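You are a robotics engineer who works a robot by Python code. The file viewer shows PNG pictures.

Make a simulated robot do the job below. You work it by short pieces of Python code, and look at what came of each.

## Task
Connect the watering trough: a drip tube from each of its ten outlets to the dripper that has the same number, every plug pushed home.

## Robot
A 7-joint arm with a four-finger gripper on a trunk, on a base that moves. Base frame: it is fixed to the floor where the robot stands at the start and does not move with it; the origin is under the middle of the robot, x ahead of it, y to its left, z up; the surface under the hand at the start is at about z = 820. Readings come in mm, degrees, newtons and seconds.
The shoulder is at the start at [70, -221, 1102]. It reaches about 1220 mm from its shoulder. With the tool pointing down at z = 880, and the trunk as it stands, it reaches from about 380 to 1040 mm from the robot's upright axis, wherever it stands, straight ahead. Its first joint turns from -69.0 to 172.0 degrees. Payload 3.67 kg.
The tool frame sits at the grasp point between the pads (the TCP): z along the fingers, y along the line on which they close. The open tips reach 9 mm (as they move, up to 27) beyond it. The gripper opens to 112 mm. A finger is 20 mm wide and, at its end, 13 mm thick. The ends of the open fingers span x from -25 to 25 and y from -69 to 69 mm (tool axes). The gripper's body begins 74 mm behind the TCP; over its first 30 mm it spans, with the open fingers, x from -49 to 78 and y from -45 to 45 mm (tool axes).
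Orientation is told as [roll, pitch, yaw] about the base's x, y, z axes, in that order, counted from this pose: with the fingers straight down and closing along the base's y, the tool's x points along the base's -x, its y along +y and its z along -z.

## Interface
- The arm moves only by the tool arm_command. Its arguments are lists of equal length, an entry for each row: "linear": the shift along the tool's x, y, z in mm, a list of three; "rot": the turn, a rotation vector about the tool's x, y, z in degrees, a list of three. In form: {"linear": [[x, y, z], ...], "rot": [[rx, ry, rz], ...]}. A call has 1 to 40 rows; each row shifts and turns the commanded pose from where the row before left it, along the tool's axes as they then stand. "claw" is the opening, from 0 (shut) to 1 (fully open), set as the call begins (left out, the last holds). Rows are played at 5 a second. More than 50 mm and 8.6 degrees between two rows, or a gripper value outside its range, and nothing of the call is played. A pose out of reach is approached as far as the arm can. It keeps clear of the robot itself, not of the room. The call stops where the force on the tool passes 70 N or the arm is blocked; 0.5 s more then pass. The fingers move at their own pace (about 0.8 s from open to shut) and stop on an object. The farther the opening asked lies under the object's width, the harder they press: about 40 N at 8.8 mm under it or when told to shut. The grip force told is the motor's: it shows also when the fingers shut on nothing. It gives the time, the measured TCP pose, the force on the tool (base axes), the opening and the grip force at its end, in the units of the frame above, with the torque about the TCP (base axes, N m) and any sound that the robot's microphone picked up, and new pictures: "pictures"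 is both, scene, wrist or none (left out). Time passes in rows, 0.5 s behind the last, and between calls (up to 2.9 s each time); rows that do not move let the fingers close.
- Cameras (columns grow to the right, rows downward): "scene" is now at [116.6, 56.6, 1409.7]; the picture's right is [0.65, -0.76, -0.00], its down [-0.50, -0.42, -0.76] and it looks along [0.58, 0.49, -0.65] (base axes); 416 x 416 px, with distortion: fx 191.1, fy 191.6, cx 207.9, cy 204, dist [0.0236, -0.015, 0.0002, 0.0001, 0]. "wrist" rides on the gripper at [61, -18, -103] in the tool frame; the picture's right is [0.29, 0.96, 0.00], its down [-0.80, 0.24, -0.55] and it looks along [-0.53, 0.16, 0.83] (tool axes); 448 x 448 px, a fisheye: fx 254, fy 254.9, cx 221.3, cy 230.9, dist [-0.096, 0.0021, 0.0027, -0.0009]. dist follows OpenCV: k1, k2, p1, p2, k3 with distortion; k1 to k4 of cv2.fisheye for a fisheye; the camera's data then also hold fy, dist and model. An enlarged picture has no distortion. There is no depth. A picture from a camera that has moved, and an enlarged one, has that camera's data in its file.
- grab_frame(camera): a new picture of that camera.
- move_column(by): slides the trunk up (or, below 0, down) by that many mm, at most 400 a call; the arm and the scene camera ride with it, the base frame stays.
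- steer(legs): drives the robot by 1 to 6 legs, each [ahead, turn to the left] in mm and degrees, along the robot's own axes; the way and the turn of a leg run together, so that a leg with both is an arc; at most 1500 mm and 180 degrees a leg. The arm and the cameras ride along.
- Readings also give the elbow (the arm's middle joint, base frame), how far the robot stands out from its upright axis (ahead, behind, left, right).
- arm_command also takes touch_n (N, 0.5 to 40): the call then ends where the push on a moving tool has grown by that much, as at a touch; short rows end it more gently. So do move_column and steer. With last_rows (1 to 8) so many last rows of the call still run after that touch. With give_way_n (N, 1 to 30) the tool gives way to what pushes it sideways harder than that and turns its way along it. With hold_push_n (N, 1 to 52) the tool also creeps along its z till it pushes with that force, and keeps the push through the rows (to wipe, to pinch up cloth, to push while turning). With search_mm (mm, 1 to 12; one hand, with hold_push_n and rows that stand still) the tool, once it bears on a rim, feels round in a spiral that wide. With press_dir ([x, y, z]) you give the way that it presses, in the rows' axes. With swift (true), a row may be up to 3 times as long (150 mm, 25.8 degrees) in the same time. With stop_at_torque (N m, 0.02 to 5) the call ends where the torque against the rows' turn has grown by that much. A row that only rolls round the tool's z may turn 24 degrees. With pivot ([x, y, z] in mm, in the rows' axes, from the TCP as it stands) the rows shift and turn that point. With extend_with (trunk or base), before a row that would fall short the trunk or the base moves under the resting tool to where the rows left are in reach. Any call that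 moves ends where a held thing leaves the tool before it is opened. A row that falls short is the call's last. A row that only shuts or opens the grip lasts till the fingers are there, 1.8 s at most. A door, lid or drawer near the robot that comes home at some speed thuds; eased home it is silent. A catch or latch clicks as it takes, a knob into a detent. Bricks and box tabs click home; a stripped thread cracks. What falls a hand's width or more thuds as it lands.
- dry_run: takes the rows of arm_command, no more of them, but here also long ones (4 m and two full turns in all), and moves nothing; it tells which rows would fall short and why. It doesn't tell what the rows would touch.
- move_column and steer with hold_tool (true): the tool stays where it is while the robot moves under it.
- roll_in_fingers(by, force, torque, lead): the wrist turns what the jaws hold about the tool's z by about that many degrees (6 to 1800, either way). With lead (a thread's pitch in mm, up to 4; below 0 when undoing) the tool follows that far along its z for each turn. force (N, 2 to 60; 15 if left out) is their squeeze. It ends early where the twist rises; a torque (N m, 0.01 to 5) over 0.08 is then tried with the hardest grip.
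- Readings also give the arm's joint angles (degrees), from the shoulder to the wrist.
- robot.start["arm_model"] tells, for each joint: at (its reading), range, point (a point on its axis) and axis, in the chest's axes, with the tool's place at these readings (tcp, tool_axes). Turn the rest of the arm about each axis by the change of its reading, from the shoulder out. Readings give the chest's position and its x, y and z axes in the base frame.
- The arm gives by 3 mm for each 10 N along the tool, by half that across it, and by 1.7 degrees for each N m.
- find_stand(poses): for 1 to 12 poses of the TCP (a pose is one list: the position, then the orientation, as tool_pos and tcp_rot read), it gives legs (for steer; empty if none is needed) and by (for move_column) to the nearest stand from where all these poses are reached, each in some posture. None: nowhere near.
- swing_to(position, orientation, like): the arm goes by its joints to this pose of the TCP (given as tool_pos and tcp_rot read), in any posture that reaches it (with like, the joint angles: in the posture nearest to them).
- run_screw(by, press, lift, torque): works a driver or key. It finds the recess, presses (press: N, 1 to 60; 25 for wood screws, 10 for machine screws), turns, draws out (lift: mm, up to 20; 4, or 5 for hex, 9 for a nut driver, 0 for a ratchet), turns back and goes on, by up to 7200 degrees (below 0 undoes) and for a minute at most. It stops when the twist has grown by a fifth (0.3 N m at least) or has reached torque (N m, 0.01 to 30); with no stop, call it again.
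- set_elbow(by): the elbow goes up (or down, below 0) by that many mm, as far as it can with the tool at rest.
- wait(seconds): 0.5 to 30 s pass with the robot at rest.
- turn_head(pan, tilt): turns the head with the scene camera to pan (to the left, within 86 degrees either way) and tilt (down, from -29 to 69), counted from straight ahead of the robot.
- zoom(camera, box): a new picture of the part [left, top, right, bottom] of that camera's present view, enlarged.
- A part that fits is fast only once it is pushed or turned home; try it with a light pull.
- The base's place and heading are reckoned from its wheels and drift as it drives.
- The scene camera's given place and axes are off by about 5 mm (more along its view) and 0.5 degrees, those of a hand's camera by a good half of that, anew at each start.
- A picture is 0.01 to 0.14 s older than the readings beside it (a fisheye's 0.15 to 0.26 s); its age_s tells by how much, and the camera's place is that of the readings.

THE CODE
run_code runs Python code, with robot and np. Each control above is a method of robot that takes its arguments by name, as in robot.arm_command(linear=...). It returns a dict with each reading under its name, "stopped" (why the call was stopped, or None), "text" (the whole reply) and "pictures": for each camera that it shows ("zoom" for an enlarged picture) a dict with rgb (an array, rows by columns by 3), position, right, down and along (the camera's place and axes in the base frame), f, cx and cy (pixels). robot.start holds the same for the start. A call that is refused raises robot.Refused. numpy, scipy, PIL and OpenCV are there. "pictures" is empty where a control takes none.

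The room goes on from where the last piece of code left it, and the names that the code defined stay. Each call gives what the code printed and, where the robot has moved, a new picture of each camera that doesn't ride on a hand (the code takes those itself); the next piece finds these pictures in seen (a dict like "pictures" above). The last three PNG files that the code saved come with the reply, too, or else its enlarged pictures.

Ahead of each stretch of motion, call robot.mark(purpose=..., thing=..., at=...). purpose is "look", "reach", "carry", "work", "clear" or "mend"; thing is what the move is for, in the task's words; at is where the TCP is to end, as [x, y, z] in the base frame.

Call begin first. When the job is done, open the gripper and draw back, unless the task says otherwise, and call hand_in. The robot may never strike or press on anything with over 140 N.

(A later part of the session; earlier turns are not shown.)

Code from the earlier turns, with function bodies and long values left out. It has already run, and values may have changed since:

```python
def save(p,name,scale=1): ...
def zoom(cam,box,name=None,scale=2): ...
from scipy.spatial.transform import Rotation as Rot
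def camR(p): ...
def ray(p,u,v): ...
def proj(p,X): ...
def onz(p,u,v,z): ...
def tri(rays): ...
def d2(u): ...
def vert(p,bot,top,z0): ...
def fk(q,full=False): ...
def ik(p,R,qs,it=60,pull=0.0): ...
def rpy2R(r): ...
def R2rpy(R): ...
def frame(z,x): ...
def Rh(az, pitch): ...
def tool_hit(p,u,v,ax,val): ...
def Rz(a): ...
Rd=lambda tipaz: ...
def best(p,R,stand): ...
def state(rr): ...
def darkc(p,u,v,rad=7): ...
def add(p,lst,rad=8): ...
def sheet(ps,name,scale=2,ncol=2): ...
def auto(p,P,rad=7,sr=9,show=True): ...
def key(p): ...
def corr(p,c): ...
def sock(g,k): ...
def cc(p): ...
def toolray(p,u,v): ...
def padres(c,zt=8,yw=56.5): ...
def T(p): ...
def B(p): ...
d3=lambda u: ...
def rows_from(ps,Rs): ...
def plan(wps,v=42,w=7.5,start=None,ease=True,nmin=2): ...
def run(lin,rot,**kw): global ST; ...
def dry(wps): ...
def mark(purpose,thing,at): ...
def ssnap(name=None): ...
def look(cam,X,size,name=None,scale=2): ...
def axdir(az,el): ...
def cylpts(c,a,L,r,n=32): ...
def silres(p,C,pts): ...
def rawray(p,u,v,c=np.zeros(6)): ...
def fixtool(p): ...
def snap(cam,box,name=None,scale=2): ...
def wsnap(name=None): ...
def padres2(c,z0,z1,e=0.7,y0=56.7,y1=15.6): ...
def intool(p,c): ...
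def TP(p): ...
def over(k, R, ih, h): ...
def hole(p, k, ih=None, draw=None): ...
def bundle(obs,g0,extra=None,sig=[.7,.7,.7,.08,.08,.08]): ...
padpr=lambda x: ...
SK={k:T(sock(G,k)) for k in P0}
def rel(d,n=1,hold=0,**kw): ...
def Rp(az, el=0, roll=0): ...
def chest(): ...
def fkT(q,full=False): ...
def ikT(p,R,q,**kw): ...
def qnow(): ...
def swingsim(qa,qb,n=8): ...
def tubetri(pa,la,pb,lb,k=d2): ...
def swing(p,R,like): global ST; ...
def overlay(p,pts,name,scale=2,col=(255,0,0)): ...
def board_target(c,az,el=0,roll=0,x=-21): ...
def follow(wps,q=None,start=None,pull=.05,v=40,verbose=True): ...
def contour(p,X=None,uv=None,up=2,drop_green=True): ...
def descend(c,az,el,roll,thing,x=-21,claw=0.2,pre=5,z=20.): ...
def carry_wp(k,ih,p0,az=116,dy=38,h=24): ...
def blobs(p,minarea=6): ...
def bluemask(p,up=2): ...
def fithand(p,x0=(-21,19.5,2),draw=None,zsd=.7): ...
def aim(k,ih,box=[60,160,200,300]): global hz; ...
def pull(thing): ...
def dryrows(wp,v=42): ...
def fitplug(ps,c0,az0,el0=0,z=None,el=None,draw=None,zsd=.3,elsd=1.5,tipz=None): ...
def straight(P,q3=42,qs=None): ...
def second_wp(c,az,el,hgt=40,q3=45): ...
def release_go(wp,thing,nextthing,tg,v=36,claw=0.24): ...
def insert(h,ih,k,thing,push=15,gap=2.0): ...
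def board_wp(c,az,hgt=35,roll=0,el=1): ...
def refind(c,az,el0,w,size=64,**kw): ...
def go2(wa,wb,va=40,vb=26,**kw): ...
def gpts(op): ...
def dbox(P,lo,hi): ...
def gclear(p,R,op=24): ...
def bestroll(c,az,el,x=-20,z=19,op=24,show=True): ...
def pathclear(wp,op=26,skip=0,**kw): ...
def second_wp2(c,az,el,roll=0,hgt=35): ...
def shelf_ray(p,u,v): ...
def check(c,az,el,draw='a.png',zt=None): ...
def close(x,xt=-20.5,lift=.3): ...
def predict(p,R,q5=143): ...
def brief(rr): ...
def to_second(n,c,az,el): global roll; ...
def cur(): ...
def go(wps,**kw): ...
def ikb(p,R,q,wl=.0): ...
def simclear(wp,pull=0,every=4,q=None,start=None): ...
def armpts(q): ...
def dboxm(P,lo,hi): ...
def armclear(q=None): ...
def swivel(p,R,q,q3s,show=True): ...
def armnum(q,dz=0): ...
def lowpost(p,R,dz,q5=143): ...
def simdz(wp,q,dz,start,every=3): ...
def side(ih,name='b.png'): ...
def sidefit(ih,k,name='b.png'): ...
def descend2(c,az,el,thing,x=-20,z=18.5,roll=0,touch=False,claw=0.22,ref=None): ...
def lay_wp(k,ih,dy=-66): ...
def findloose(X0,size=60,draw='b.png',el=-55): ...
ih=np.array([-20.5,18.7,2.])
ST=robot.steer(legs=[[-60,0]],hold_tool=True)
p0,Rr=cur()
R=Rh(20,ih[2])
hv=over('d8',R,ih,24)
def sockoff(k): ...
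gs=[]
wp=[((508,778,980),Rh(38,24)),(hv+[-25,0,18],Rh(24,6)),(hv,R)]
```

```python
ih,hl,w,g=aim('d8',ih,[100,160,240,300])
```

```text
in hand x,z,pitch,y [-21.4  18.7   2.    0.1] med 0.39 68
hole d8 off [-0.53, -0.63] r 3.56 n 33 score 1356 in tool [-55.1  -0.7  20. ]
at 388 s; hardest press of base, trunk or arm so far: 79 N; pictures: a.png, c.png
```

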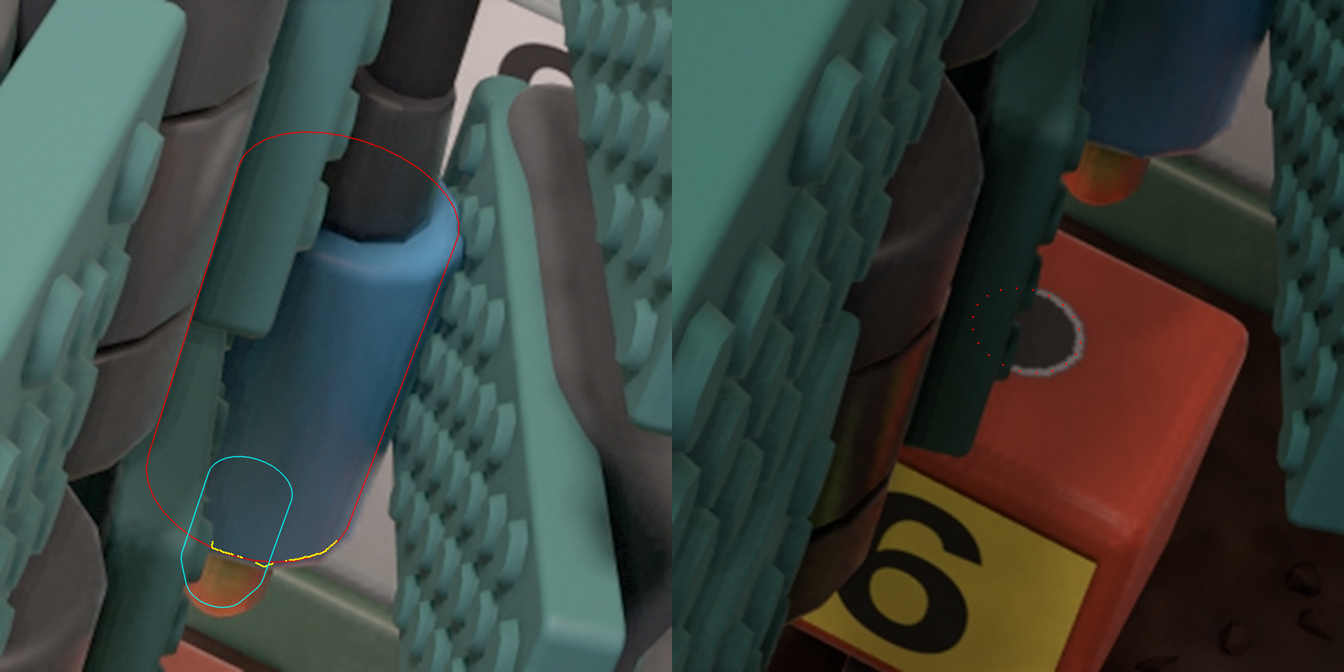

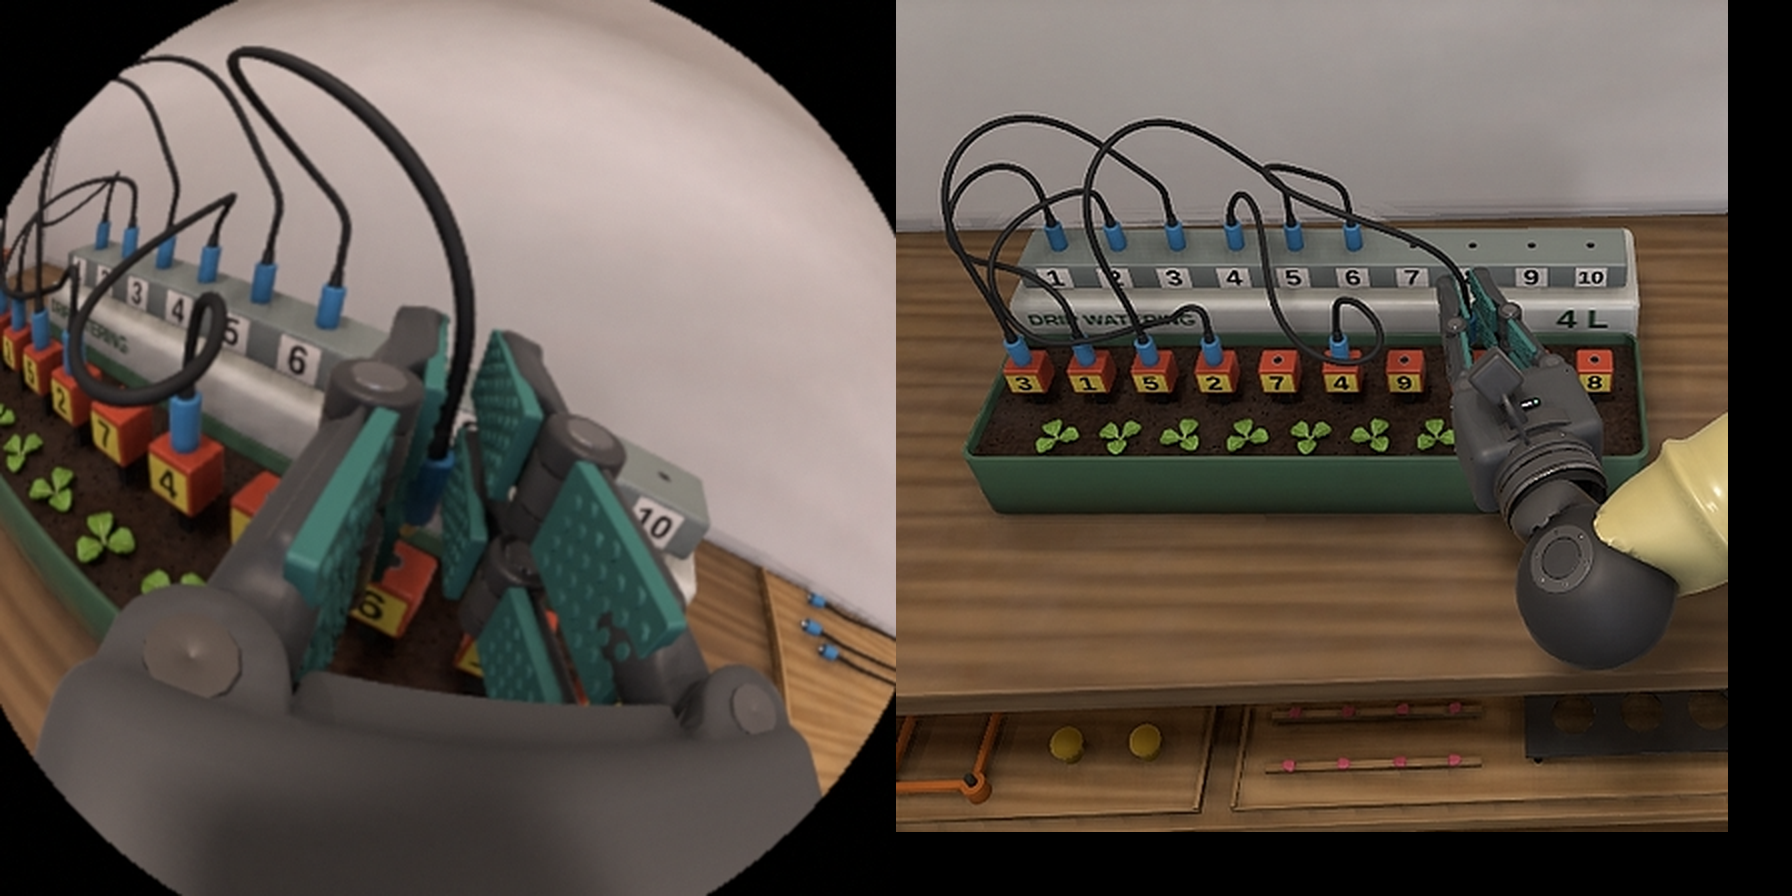

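```python
print(insert(hl,ih,'d8','drip tube 6 plug into dripper 6'));armclear()
```

```text
move [-12.2  -0.7   0.6]
t=392.0 pos=[584.2 724.6 957.6] F=[-2.6 -1.8  1.5] w=12.8 q=[93, 38, 48, 131, -25, 91, 121] stop=stopped in row 17: the force on the tool changed by as much as
    ['heard: snap', 'stops so far: 2']
shoulder over socket [ 0.4  0.  -0.7]
t=393.2 pos=[584.2 724.7 957.7] F=[-0.9 -1.4  0. ] w=12.8 q=[93, 38, 48, 131, -24, 91, 121] stop=stopped in row 3: the force on the tool changed by as much as 
    ['stops so far: 2']
True
elbow [ 494.  264. 1226.] wrist [375. 651. 965.] axis to manifold,drippers,bench,shelf [282. 204. 135. 293.]
at 393 s; hardest press of base, trunk or arm so far: 79 N; pictures: scene
```

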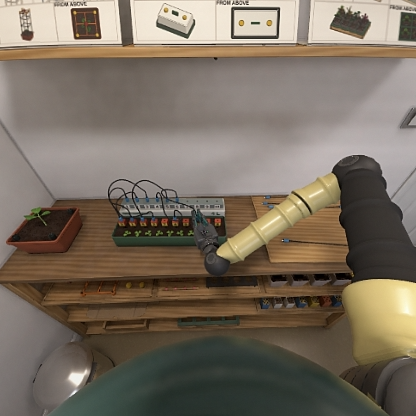

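```python
g=snap('scene',[245,185,325,265],'a.png')
for uv,ar in blobs(g,20): print(uv.round(),ar,T(onz(cc(g),*uv,835.5)))
c=np.array([563,331,835.5]);az=88
p0,Rr,R,tg,hv,xa,a0=board_wp(c,az,el=2);print(xa)
wp=[(p0-Rr[:,2]*30+[0,0,4],Rr),(p0+[-60,-45,40],Rh(15,18)),((560,520,980),Rh(-30,55)),(hv+[0,30,35],Rh(-80,85)),(hv,R)]
dryrows(wp);q=simclear(wp,every=3)
```

```text
[120.  64.] 250.0 [860.9 343.7 835.5]
[107.  95.] 261.5 [810.  368.8 835.5]
[136. 112.] 274.25 [784.6 344.5 835.5]
[214. 288.] 390.5 [562.4 330.2 835.5]
-92
23 would fall short: row 5 (row 5: joint 4 at its end (1 is at the shoulder); short by 20.0 mm and 7.0 degrees; another posture of the arm reaches the last pose; with extend_with the robot looks for a place from which the rows are in reach)
[93, 38, 48, 132, -25, 92, 120] 0 elbow [ 493.  261. 1224.] wrist [364. 647. 966.] axis to manifold,drippers,bench,shelf [291. 214. 136. 295.]
[96, 41, 50, 141, -14, 93, 117] 0 elbow [ 481.  235. 1248.] wrist [ 324.  632. 1025.] axis to manifold,drippers,bench,shelf [342. 271. 195. 280.]
[99, 45, 54, 144, 2, 92, 116] 1 elbow [ 466.  210. 1270.] wrist [ 323.  626. 1075.] axis to manifold,drippers,bench,shelf [366. 299. 245. 265.]
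[100, 47, 58, 144, 15, 94, 118] 0 elbow [ 455.  192. 1274.] wrist [ 336.  625. 1101.] axis to manifold,drippers,bench,shelf [369. 304. 271. 266.]
[101, 50, 61, 142, 28, 94, 120] 0 elbow [ 440.  170. 1278.] wrist [ 363.  619. 1123.] axis to manifold,drippers,bench,shelf [360. 298. 293. 269.]
[101, 53, 64, 139, 39, 93, 121] 0 elbow [ 424.  148. 1280.] wrist [ 397.  609. 1142.] axis to manifold,drippers,bench,shelf [342. 287. 312. 276.]
[102, 56, 66, 136, 50, 94, 121] 0 elbow [ 407.  128. 1281.] wrist [ 434.  592. 1156.] axis to manifold,drippers,bench,shelf [323. 277. 326. 285.]
[102, 60, 67, 133, 58, 93, 123] 0 elbow [ 383.  101. 1275.] wrist [ 464.  563. 1165.] axis to manifold,drippers,bench,shelf [310. 274. 335. 306.]
[101, 65, 69, 131, 64, 91, 126] 0 elbow [ 350.   70. 1266.] wrist [ 488.  521. 1168.] axis to manifold,drippers,bench,shelf [306. 280. 338. 335.]
[101, 70, 69, 128, 69, 89, 129] 0 elbow [ 315.   42. 1256.] wrist [ 512.  472. 1167.] axis to manifold,drippers,bench,shelf [309. 292. 337. 338.]
[100, 75, 70, 125, 75, 86, 131] 0 elbow [ 282.   20. 1247.] wrist [ 535.  420. 1161.] axis to manifold,drippers,bench,shelf [321. 313. 331. 337.]
[99, 78, 70, 121, 81, 83, 133] 0 elbow [ 254.    4. 1239.] wrist [ 555.  369. 1149.] axis to manifold,drippers,bench,shelf [339. 337. 319. 342.]
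[97, 82, 69, 118, 84, 78, 137] 0 elbow [ 226.  -10. 1230.] wrist [ 561.  319. 1125.] axis to manifold,drippers,bench,shelf [361. 362. 295. 363.]
[96, 83, 69, 117, 85, 75, 138] 0 elbow [ 216.  -14. 1227.] wrist [ 562.  300. 1111.] axis to manifold,drippers,bench,shelf [370. 370. 281. 375.]
at 393 s; hardest press of base, trunk or arm so far: 79 N; pictures: scene, a.png
```

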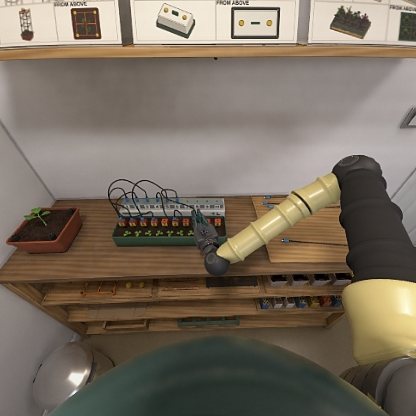

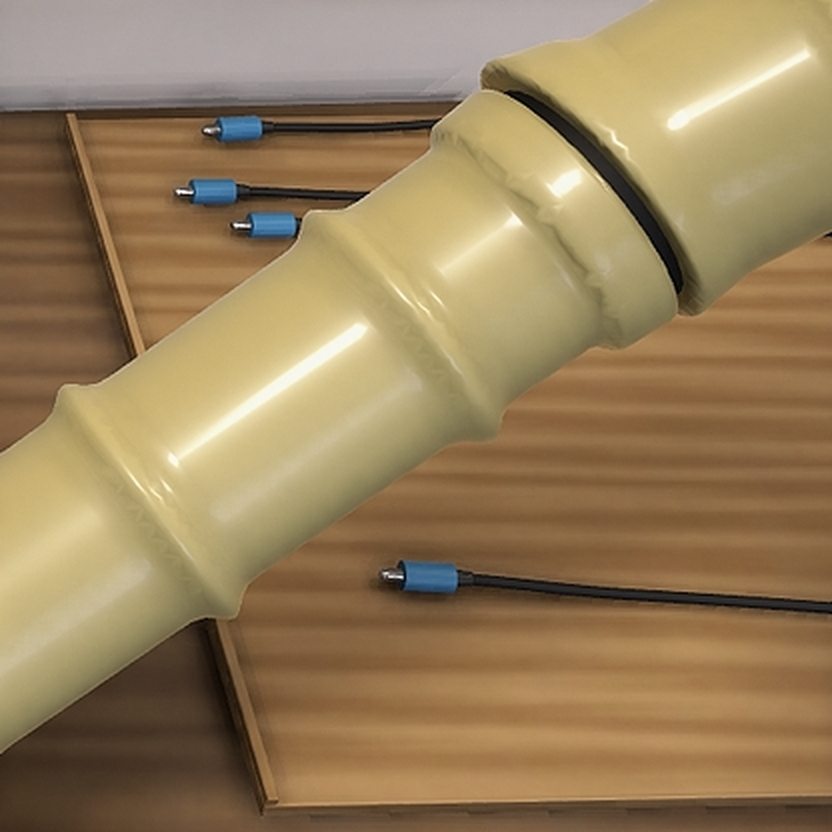

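```python
c=np.array([562.4,330.2,835.5]);az=87
p0,Rr,R,tg,hv,xa,a0=board_wp(c,az,el=2)
wp=[(p0-Rr[:,2]*30+[0,0,4],Rr),((552,665,990),Rh(14,18)),((590,520,975),Rh(-28,55)),(hv+[5,30,35],Rh(-80,85)),(hv,R)]
dryrows(wp);pathclear(wp,skip=3);q=simclear(wp,every=3)
```

```text
23 every row is in reach
path clearance bench,trough,drippers [43.4 46.8 -3.4] [50  0  0] 51
[93, 38, 48, 132, -25, 92, 120] 0 elbow [ 493.  262. 1224.] wrist [364. 647. 966.] axis to manifold,drippers,bench,shelf [291. 214. 136. 295.]
[96, 42, 49, 139, -15, 91, 118] 0 elbow [ 476.  227. 1250.] wrist [ 344.  627. 1018.] axis to manifold,drippers,bench,shelf [328. 254. 188. 279.]
[100, 47, 52, 142, 1, 88, 116] 0 elbow [ 455.  193. 1275.] wrist [ 349.  613. 1066.] axis to manifold,drippers,bench,shelf [347. 276. 236. 266.]
[102, 49, 55, 141, 14, 89, 117] 0 elbow [ 443.  175. 1282.] wrist [ 364.  611. 1092.] axis to manifold,drippers,bench,shelf [346. 278. 262. 266.]
[103, 51, 58, 139, 26, 89, 118] 0 elbow [ 431.  159. 1288.] wrist [ 391.  607. 1115.] axis to manifold,drippers,bench,shelf [333. 272. 285. 267.]
[104, 54, 61, 136, 39, 88, 118] 0 elbow [ 419.  145. 1292.] wrist [ 426.  600. 1135.] axis to manifold,drippers,bench,shelf [315. 264. 305. 270.]
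[104, 56, 63, 132, 50, 89, 118] 0 elbow [ 407.  130. 1293.] wrist [ 463.  587. 1151.] axis to manifold,drippers,bench,shelf [298. 259. 321. 276.]
[104, 59, 64, 130, 58, 89, 120] 0 elbow [ 388.  108. 1288.] wrist [ 490.  561. 1160.] axis to manifold,drippers,bench,shelf [289. 260. 330. 294.]
[104, 64, 65, 128, 64, 88, 124] 0 elbow [ 359.   79. 1278.] wrist [ 510.  522. 1164.] axis to manifold,drippers,bench,shelf [290. 269. 334. 320.]
[104, 68, 66, 126, 69, 86, 127] 0 elbow [ 326.   51. 1268.] wrist [ 527.  476. 1165.] axis to manifold,drippers,bench,shelf [298. 285. 335. 330.]
[103, 73, 66, 124, 74, 85, 130] 0 elbow [ 293.   27. 1257.] wrist [ 543.  427. 1161.] axis to manifold,drippers,bench,shelf [313. 307. 331. 333.]
[102, 77, 66, 121, 80, 83, 132] 0 elbow [ 263.    9. 1247.] wrist [ 557.  378. 1151.] axis to manifold,drippers,bench,shelf [333. 332. 321. 339.]
[101, 81, 66, 119, 84, 79, 136] 0 elbow [ 235.   -6. 1238.] wrist [ 563.  331. 1134.] axis to manifold,drippers,bench,shelf [355. 356. 304. 354.]
[100, 83, 65, 117, 85, 75, 139] 0 elbow [ 216.  -14. 1231.] wrist [ 561.  300. 1111.] axis to manifold,drippers,bench,shelf [371. 371. 281. 375.]
at 393 s; hardest press of base, trunk or arm so far: 79 N; pictures: scene
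```

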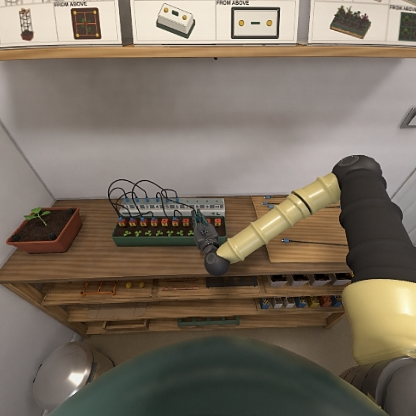

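```python
release_go(wp,'drip tube 6 plug in dripper 6','drip tube 7, dripper plug',tg,v=40);armclear()
```

```text
t=393.8 pos=[584.5 726.4 956.9] F=[ 0.1 -0.5 -0.1] w=27.2 q=[93, 38, 48, 131, -24, 91, 121] stop=
    ['mean force: [-0.06, -0.55, 0.41]', 'stops so far: 2']
t=398.7 pos=[564.2 306.5 887.2] F=[ 1.1  0.4 -0.8] w=27.2 q=[102, 83, 63, 117, 86, 74, 139] stop=
    ['stops so far: 2']
elbow [ 218.  -13. 1233.] wrist [ 563.  299. 1109.] axis to manifold,drippers,bench,shelf [369. 370. 279. 376.]
at 399 s; hardest press of base, trunk or arm so far: 79 N; pictures: scene
```

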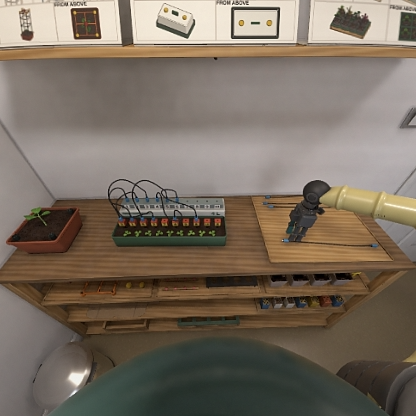

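```python
w=wsnap();g=snap('scene',[125,165,225,265]);sheet([w,g],'b.png');c,az,el=refind(c,az,0,w,z=835.5,zsd=1,el=-1,elsd=3)
```

```text
plug [562.1 327.9 835. ] az,el [86.7 -1.1] off [ 0.   0.  -0.2] med [0.43]
in tool [-21.    3.5  51.1] tcp [564.5 305.  885.3]
at 399 s; hardest press of base, trunk or arm so far: 79 N; pictures: b.png, a.png
```

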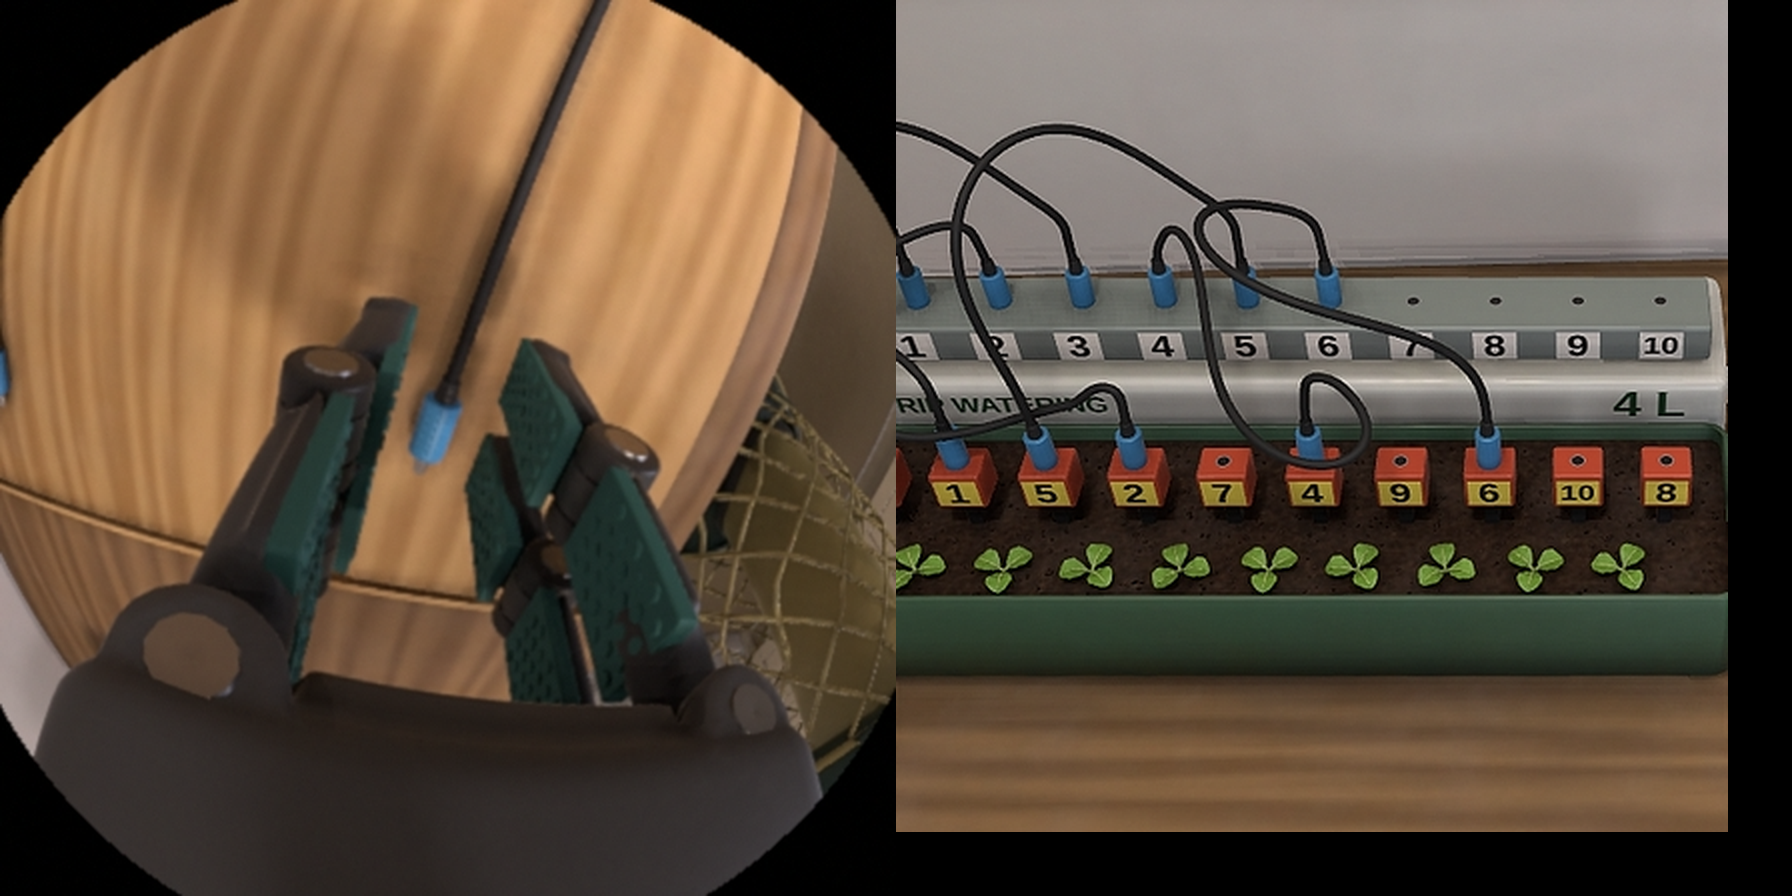

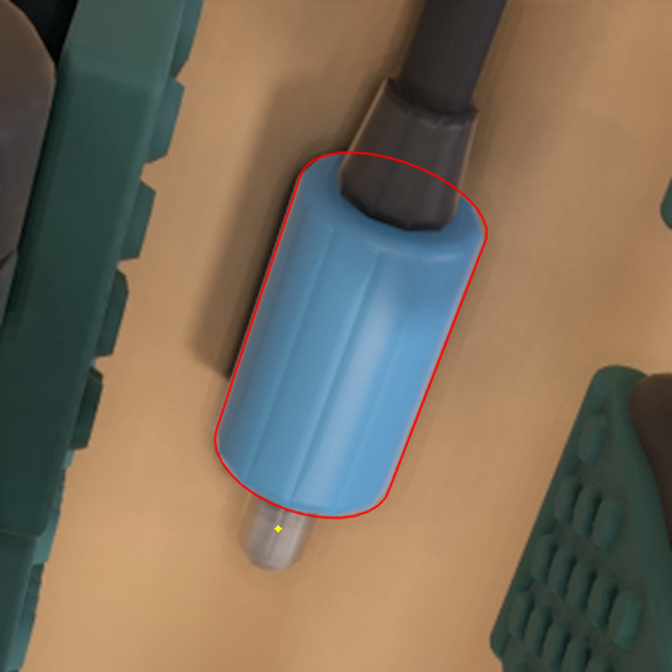

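```python
descend2(c,az,el+3,'drip tube 7, dripper plug',x=-21,z=20,touch=True,ref=TP(w))
```

```text
t=400.0 pos=[561.2 306.9 862.6] F=[ 0.4 -0.9 -0.2] w=24.8 q=[100, 82, 61, 116, 84, 71, 140] stop=
    ['stops so far: 2']
t=401.6 pos=[560.  307.6 855.3] F=[-0.2  0.6 -0.8] w=24.8 q=[100, 82, 61, 116, 84, 71, 140] stop=stopped in row 5: the force on the tool changed by as much as 
    ['stops so far: 2']
at 402 s; hardest press of base, trunk or arm so far: 79 N; pictures: scene
```

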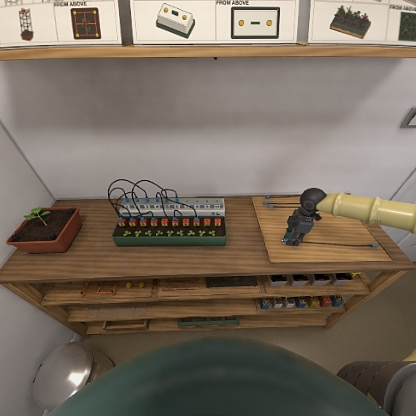

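```python
x=check(c,az,el)
```

```text
plug [564.  327.9 838.5] az,el [87.1 -3.1] off [ 0.   0.  -0.1] med [0.26]
in tool [-19.3  -1.2  19.3] pitch 5.3 yaw 0.3 tcp [561.7 308.  857. ]
at 402 s; hardest press of base, trunk or arm so far: 79 N; pictures: a.png
```

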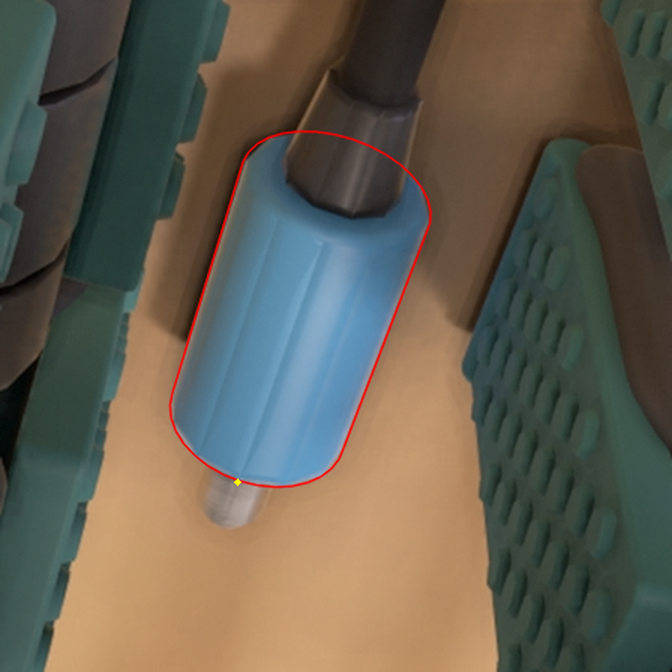

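```python
close(np.array([-20.4,-1.0,21]),lift=0)
def Fr(z,x):
    x=np.array(x,float);x/=np.linalg.norm(x);z=np.array(z,float);z-=x*(z@x);z/=np.linalg.norm(z);return np.c_[x,np.cross(z,x),z]
ih=np.array([-20.5,21,2.5]);p0,Rr=cur();R=Rh(10,ih[2]);hv=over('d5',R,ih,24)
wp=[(p0+[0,5,35],None),((510,450,960),Fr((.3,-.15,-.94),(0,-.98,.17))),((472,640,1010),Fr((.7,-.35,-.6),(0,-.86,.5))),((468,800,1025),Fr((.97,-.1,-.15),(0,-.5,.87))),((490,850,995),Rh(8,5)),(hv+[-35,-6,3],Rh(10,3)),(hv,R)]
dryrows(wp);cl=pathclear(wp,op=13,skip=3);q=simclear(wp,every=4)
```

```text
t=402.3 pos=[560.1 309.3 855.4] F=[ 0.2  0.7 -0.8] w=12.8 q=[100, 82, 61, 116, 84, 70, 140] stop=
    ['mean force: [0.2, 0.09, 0.13]', 'stops so far: 2']
25 would fall short: row 8, 9, 10, 11, 12, 15 (row 8: joint 4, 6, 7 at its end (1 is at the shoulder); short by 6.0 mm and 1.0 degrees; another posture of the arm reaches the last pose; with extend_with the robot looks for a place from which the rows are in reach)
path clearance bench,trough,drippers [38.5 63.9  7.5] [ 0 67 67] 68
[101, 82, 61, 117, 84, 72, 140] 0 elbow [ 223.  -11. 1231.] wrist [ 560.  302. 1089.] axis to manifold,drippers,bench,shelf [360. 358. 259. 392.]
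[104, 81, 64, 128, 75, 78, 152] 0 elbow [ 235.   -5. 1243.] wrist [ 509.  379. 1149.] axis to manifold,drippers,bench,shelf [351. 337. 319. 357.]
[104, 71, 65, 137, 65, 85, 169] 0 elbow [ 305.   35. 1264.] wrist [ 443.  486. 1168.] axis to manifold,drippers,bench,shelf [346. 311. 338. 366.]
[72, 57, 100, 143, 49, 113, 172] 0 elbow [ 391.  118. 1138.] wrist [ 378.  598. 1170.] axis to manifold,drippers,bench,shelf [373. 321. 301. 408.]
[83, 47, 86, 142, 40, 115, 172] 45 elbow [ 458.  198. 1178.] wrist [ 345.  666. 1158.] axis to manifold,drippers,bench,shelf [370. 319. 328. 344.]
[94, 35, 72, 140, 37, 115, 172] 61 elbow [ 507.  297. 1253.] wrist [ 324.  728. 1139.] axis to manifold,drippers,bench,shelf [360. 315. 309. 256.]
[104, 21, 61, 136, 36, 115, 172] 63 elbow [ 523.  414. 1330.] wrist [ 302.  783. 1115.] axis to manifold,drippers,bench,shelf [371. 327. 285. 180.]
[111, 8, 51, 133, 34, 115, 172] 56 elbow [ 507.  523. 1391.] wrist [ 282.  816. 1081.] axis to manifold,drippers,bench,shelf [391. 333. 251. 143.]
[115, -4, 44, 132, 37, 115, 172] 17 elbow [ 473.  622. 1422.] wrist [ 259.  830. 1044.] axis to manifold,drippers,bench,shelf [405. 339. 214. 158.]
[116, -9, 39, 131, 32, 111, 164] 0 elbow [ 454.  662. 1430.] wrist [ 264.  822. 1017.] axis to manifold,drippers,bench,shelf [399. 327. 187. 173.]
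[116, -8, 33, 124, 23, 102, 158] 0 elbow [ 460.  651. 1427.] wrist [336. 822. 995.] axis to manifold,drippers,bench,shelf [339. 259. 165. 164.]
[115, -6, 32, 121, 21, 100, 157] 0 elbow [ 466.  640. 1423.] wrist [363. 827. 991.] axis to manifold,drippers,bench,shelf [314. 233. 161. 159.]
at 402 s; hardest press of base, trunk or arm so far: 79 N; pictures: scene
```

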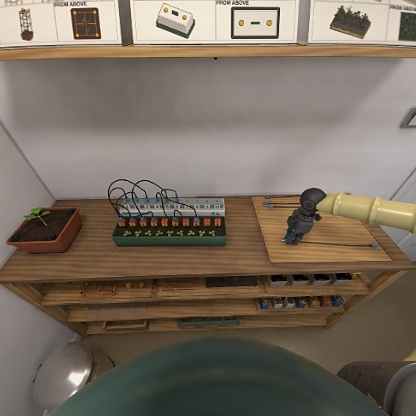

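```python
def Rr_(az,pitch,roll): return Rh(az,pitch)@Rot.from_rotvec([0,0,np.radians(roll)]).as_matrix()
for cand in ([(-70,75,0),(-25,50,12),(5,22,10)],[(-65,75,0),(-10,50,25),(12,25,18)],[(-60,75,5),(0,52,35),(18,28,25)]):
    Rs_=[Rr_(*c_) for c_ in cand];print([r_[:,0].round(2).tolist() for r_ in Rs_])
    wp=[(p0+[0,5,35],None),((515,450,955),Rs_[0]),((475,640,1000),Rs_[1]),((468,800,1020),Rs_[2]),((490,850,995),Rh(11,6)),(hv+[-35,-6,3],Rh(10,3)),(hv,R)]
    dryrows(wp);q=simclear(wp,every=6)
```

```text
[[0.33, -0.91, 0.26], [0.59, -0.51, 0.63], [0.38, -0.14, 0.91]]
24 every row is in reach
[101, 82, 61, 117, 84, 72, 140] 0 elbow [ 223.  -11. 1231.] wrist [ 560.  302. 1088.] axis to manifold,drippers,bench,shelf [360. 358. 258. 392.]
[105, 74, 63, 127, 80, 85, 143] 0 elbow [ 288.   24. 1261.] wrist [ 521.  432. 1158.] axis to manifold,drippers,bench,shelf [318. 306. 328. 343.]
[107, 58, 64, 136, 72, 92, 150] 0 elbow [ 392.  115. 1301.] wrist [ 442.  578. 1178.] axis to manifold,drippers,bench,shelf [332. 293. 348. 281.]
[107, 40, 63, 140, 63, 98, 153] 0 elbow [ 473.  244. 1339.] wrist [ 360.  682. 1173.] axis to manifold,drippers,bench,shelf [388. 335. 343. 198.]
[109, 25, 59, 140, 49, 102, 153] 0 elbow [ 508.  379. 1372.] wrist [ 298.  749. 1147.] axis to manifold,drippers,bench,shelf [406. 358. 317. 153.]
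[112, 11, 52, 139, 33, 104, 152] 0 elbow [ 505.  495. 1404.] wrist [ 263.  782. 1102.] axis to manifold,drippers,bench,shelf [412. 358. 272. 138.]
[112, -2, 39, 129, 20, 109, 151] 0 elbow [ 486.  610. 1399.] wrist [ 291.  814. 1008.] axis to manifold,drippers,bench,shelf [366. 297. 178. 156.]
[112, -2, 36, 121, 17, 102, 151] 0 elbow [ 488.  603. 1399.] wrist [363. 827. 991.] axis to manifold,drippers,bench,shelf [310. 232. 161. 150.]
[[0.41, -0.88, 0.26], [0.61, -0.54, 0.58], [0.46, -0.22, 0.86]]
24 every row is in reach
[101, 82, 61, 117, 84, 72, 140] 0 elbow [ 223.  -11. 1231.] wrist [ 560.  302. 1089.] axis to manifold,drippers,bench,shelf [360. 358. 259. 392.]
[105, 75, 63, 126, 80, 84, 140] 0 elbow [ 277.   17. 1257.] wrist [ 524.  418. 1156.] axis to manifold,drippers,bench,shelf [323. 312. 326. 345.]
[106, 62, 64, 136, 70, 89, 145] 0 elbow [ 369.   90. 1292.] wrist [ 443.  552. 1177.] axis to manifold,drippers,bench,shelf [335. 297. 347. 305.]
[106, 47, 64, 143, 55, 93, 150] 0 elbow [ 450.  195. 1318.] wrist [ 353.  644. 1175.] axis to manifold,drippers,bench,shelf [395. 341. 345. 229.]
[106, 30, 62, 143, 40, 99, 151] 0 elbow [ 506.  334. 1341.] wrist [ 295.  722. 1148.] axis to manifold,drippers,bench,shelf [400. 354. 318. 179.]
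[108, 16, 54, 139, 24, 103, 148] 0 elbow [ 517.  459. 1366.] wrist [ 267.  772. 1099.] axis to manifold,drippers,bench,shelf [393. 345. 269. 155.]
[109, 2, 42, 129, 16, 111, 145] 0 elbow [ 504.  577. 1369.] wrist [ 290.  813. 1009.] axis to manifold,drippers,bench,shelf [356. 291. 179. 162.]
[109, 3, 39, 121, 14, 104, 145] 0 elbow [ 504.  570. 1373.] wrist [363. 827. 991.] axis to manifold,drippers,bench,shelf [305. 230. 161. 154.]
[[0.41, -0.88, 0.26], [0.65, -0.57, 0.5], [0.54, -0.27, 0.8]]
25 would fall short: row 11, 12 (row 11: joint 4 at its end (1 is at the shoulder); short by 7.0 mm and 2.0 degrees; another posture of the arm reaches the last pose; with extend_with the robot looks for a place from which the rows are in reach)
[101, 82, 61, 117, 84, 72, 140] 0 elbow [ 223.  -11. 1231.] wrist [ 560.  302. 1089.] axis to manifold,drippers,bench,shelf [360. 358. 259. 392.]
[105, 75, 63, 127, 79, 83, 140] 0 elbow [ 275.   16. 1256.] wrist [ 521.  418. 1156.] axis to manifold,drippers,bench,shelf [325. 313. 326. 346.]
[106, 63, 64, 137, 69, 87, 144] 0 elbow [ 360.   81. 1288.] wrist [ 439.  543. 1178.] axis to manifold,drippers,bench,shelf [340. 302. 348. 314.]
[105, 50, 65, 144, 53, 88, 149] 3 elbow [ 434.  168. 1308.] wrist [ 356.  625. 1178.] axis to manifold,drippers,bench,shelf [396. 341. 348. 247.]
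[104, 34, 64, 144, 36, 93, 150] 0 elbow [ 499.  302. 1325.] wrist [ 301.  705. 1154.] axis to manifold,drippers,bench,shelf [400. 353. 324. 195.]
[105, 20, 57, 140, 21, 99, 145] 0 elbow [ 522.  421. 1340.] wrist [ 273.  761. 1106.] axis to manifold,drippers,bench,shelf [381. 337. 276. 174.]
[106, 6, 46, 132, 14, 112, 141] 0 elbow [ 515.  548. 1348.] wrist [ 273.  807. 1022.] axis to manifold,drippers,bench,shelf [358. 301. 192. 172.]
[107, 5, 42, 121, 11, 104, 141] 0 elbow [ 514.  547. 1353.] wrist [363. 827. 991.] axis to manifold,drippers,bench,shelf [301. 228. 161. 164.]
at 402 s; hardest press of base, trunk or arm so far: 79 N; pictures: scene
```

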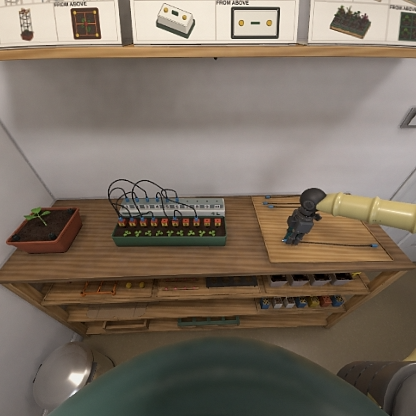

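```python
for cand in ([(-75,80,0),(-42,62,0),(-5,32,8)],):
    Rs_=[Rr_(*c_) for c_ in cand];print([r_[:,0].round(2).tolist() for r_ in Rs_])
    wp=[(p0+[0,5,35],None),((480,440,950),Rs_[0]),((440,630,990),Rs_[1]),((440,800,1015),Rs_[2]),((478,858,995),Rh(11,7)),(hv+[-35,-5,3],Rh(10,3)),(hv,R)]
    dryrows(wp);pathclear(wp,op=13,skip=3);q=simclear(wp,every=5)
```

```text
[[0.25, -0.95, 0.17], [0.66, -0.59, 0.47], [0.51, -0.18, 0.84]]
25 every row is in reach
path clearance bench,trough,drippers [38.4 63.9  7.5] [ 0 67 67] 68
[101, 82, 61, 117, 84, 72, 140] 0 elbow [ 223.  -11. 1231.] wrist [ 560.  302. 1089.] axis to manifold,drippers,bench,shelf [360. 358. 259. 392.]
[105, 78, 64, 128, 82, 83, 144] 0 elbow [ 252.    3. 1249.] wrist [ 511.  398. 1153.] axis to manifold,drippers,bench,shelf [340. 326. 323. 353.]
[106, 66, 64, 137, 79, 89, 151] 0 elbow [ 344.   66. 1281.] wrist [ 446.  525. 1176.] axis to manifold,drippers,bench,shelf [337. 302. 346. 332.]
[106, 48, 66, 140, 77, 94, 154] 0 elbow [ 445.  187. 1319.] wrist [ 387.  646. 1185.] axis to manifold,drippers,bench,shelf [377. 327. 355. 230.]
[107, 32, 66, 139, 71, 98, 154] 0 elbow [ 498.  318. 1353.] wrist [ 334.  736. 1181.] axis to manifold,drippers,bench,shelf [403. 358. 351. 171.]
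[110, 18, 63, 138, 60, 102, 155] 0 elbow [ 511.  439. 1386.] wrist [ 281.  797. 1160.] axis to manifold,drippers,bench,shelf [422. 376. 330. 141.]
[113, 7, 56, 137, 47, 104, 155] 0 elbow [ 497.  537. 1413.] wrist [ 245.  821. 1117.] axis to manifold,drippers,bench,shelf [431. 378. 287. 140.]
[115, -3, 45, 133, 32, 107, 155] 0 elbow [ 473.  621. 1422.] wrist [ 249.  825. 1047.] axis to manifold,drippers,bench,shelf [412. 347. 217. 158.]
[114, -5, 35, 124, 21, 104, 154] 0 elbow [ 475.  628. 1413.] wrist [336. 823. 995.] axis to manifold,drippers,bench,shelf [335. 257. 165. 156.]
[114, -4, 34, 121, 19, 101, 154] 0 elbow [ 478.  621. 1411.] wrist [363. 827. 991.] axis to manifold,drippers,bench,shelf [313. 232. 161. 153.]
at 402 s; hardest press of base, trunk or arm so far: 79 N; pictures: scene
```

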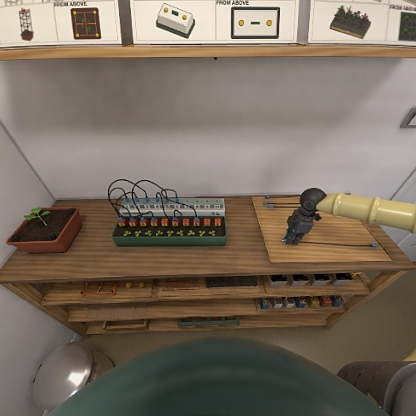

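```python
mark('carry','drip tube 7 to dripper 7',hv);go(wp[:5],v=34);armclear()
```

```text
t=408.0 pos=[480.6 856.3 993. ] F=[0.1 0.3 0.2] w=12.8 q=[112, -2, 42, 132, 23, 109, 150] stop=
    ['stops so far: 2']
elbow [ 484.  611. 1398.] wrist [ 263.  816. 1023.] axis to manifold,drippers,bench,shelf [387. 322. 193. 160.]
at 408 s; hardest press of base, trunk or arm so far: 79 N; pictures: scene
```

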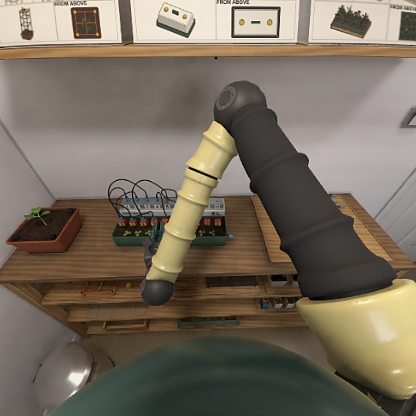

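```python
w=wsnap();g=snap('scene',[130,165,270,305]);sheet([w,g],'b.png')
```

```text
at 408 s; hardest press of base, trunk or arm so far: 79 N; pictures: b.png
```

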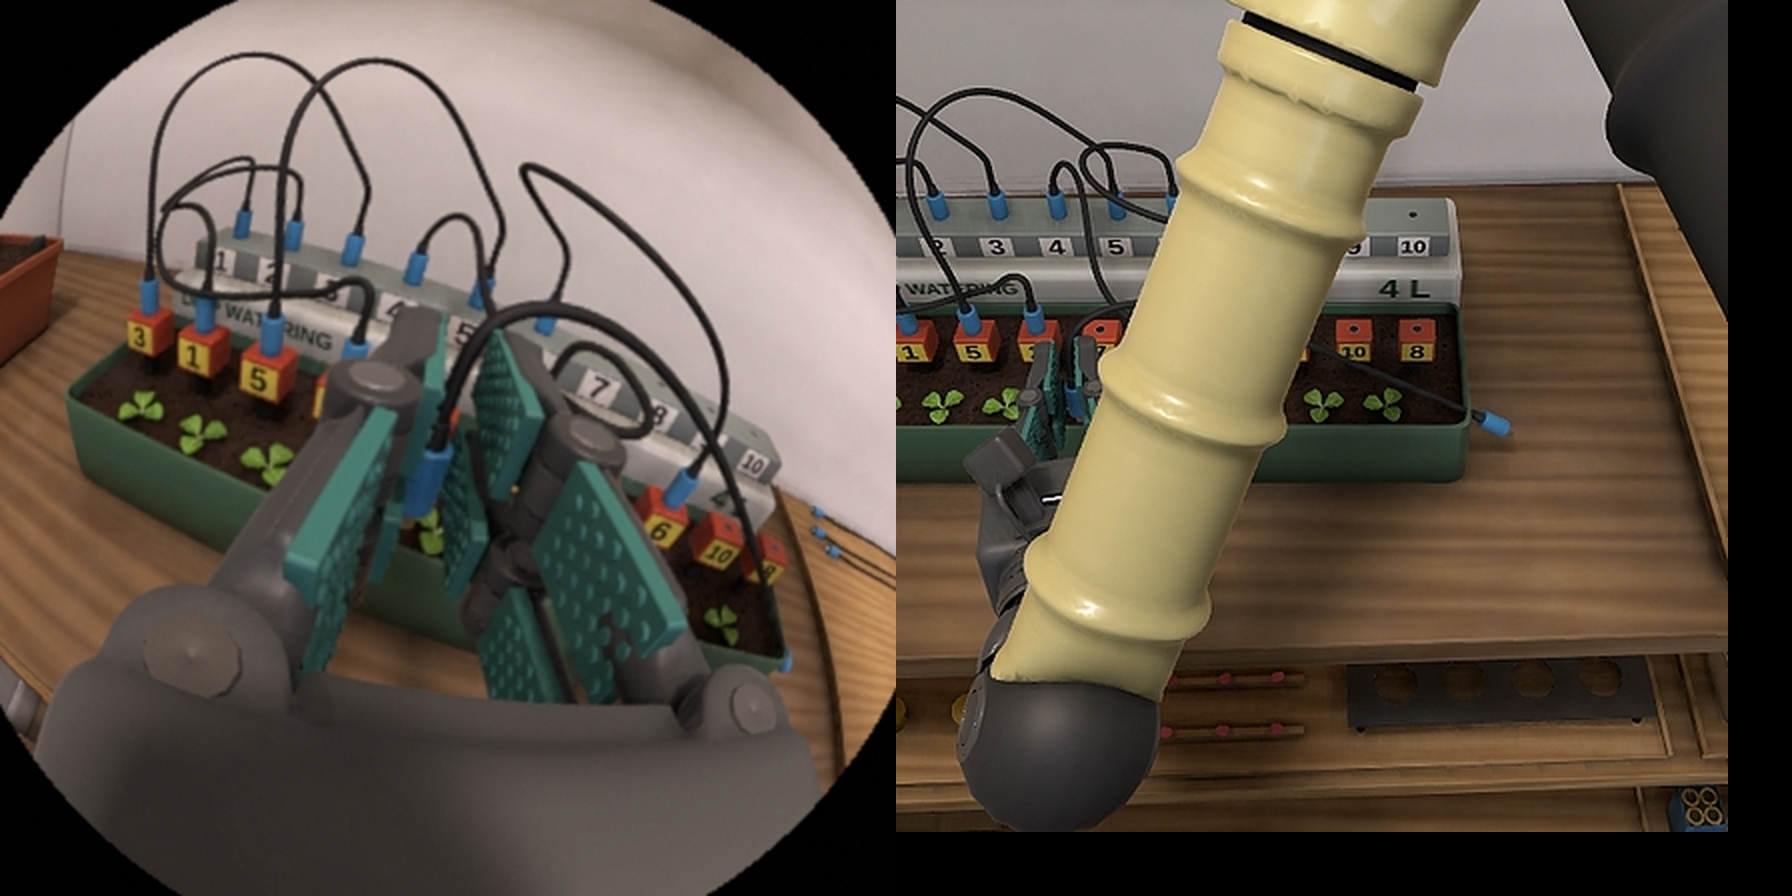

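```python
R=Rh(-2,ih[2]);hv=over('d5',R,ih,24)
wp=[(hv+[-35,-2,3],Rh(1,3)),(hv,R)]
dryrows(wp+[(hv+[0,0,-32],R)]);pathclear(wp,op=13);q=simclear(wp+[(hv+[0,0,-32],R)],every=2)
```

```text
6 every row is in reach
path clearance bench,trough,drippers [117.3  66.3   7.5] [10 10 10] 11
[112, -2, 42, 130, 24, 109, 151] 0 elbow [ 484.  613. 1396.] wrist [ 275.  824. 1017.] axis to manifold,drippers,bench,shelf [378. 311. 187. 160.]
[110, -3, 41, 122, 27, 110, 150] 0 elbow [ 486.  621. 1382.] wrist [318. 859. 999.] axis to manifold,drippers,bench,shelf [344. 272. 169. 164.]
[110, -3, 40, 117, 29, 108, 150] 0 elbow [ 488.  622. 1374.] wrist [359. 877. 987.] axis to manifold,drippers,bench,shelf [310. 233. 157. 164.]
[107, -5, 38, 115, 28, 109, 151] 0 elbow [ 491.  633. 1353.] wrist [359. 877. 959.] axis to manifold,drippers,bench,shelf [299. 222. 129. 178.]
at 408 s; hardest press of base, trunk or arm so far: 79 N; pictures: scene
```

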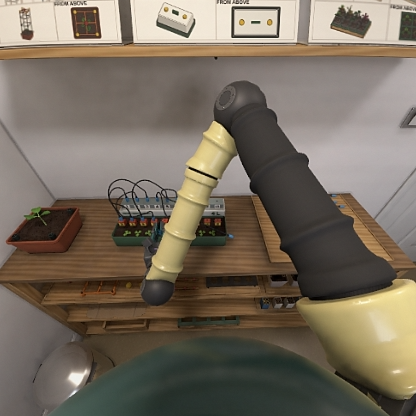

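```python
go(wp,v=22);armclear()
```

```text
t=409.5 pos=[580.3 870.6 983.5] F=[-0.2 -0.1 -0.2] w=12.8 q=[108, -2, 41, 116, 28, 110, 148] stop=
    ['stops so far: 2']
elbow [ 493.  613. 1372.] wrist [359. 878. 993.] axis to manifold,drippers,bench,shelf [311. 234. 163. 162.]
at 410 s; hardest press of base, trunk or arm so far: 79 N; pictures: scene
```

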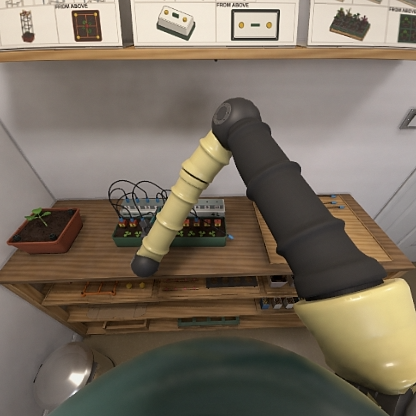

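```python
ih,hl,w,g=aim('d5',ih,[120,165,250,295])
```

```text
in hand x,z,pitch,y [-20.8  21.    2.6  -0.5] med 0.66 50
hole d5 off [0.53, -0.21] r 3.55 n 46 score 1722 in tool [-56.1   0.3  21.7]
at 410 s; hardest press of base, trunk or arm so far: 79 N; pictures: a.png, c.png
```

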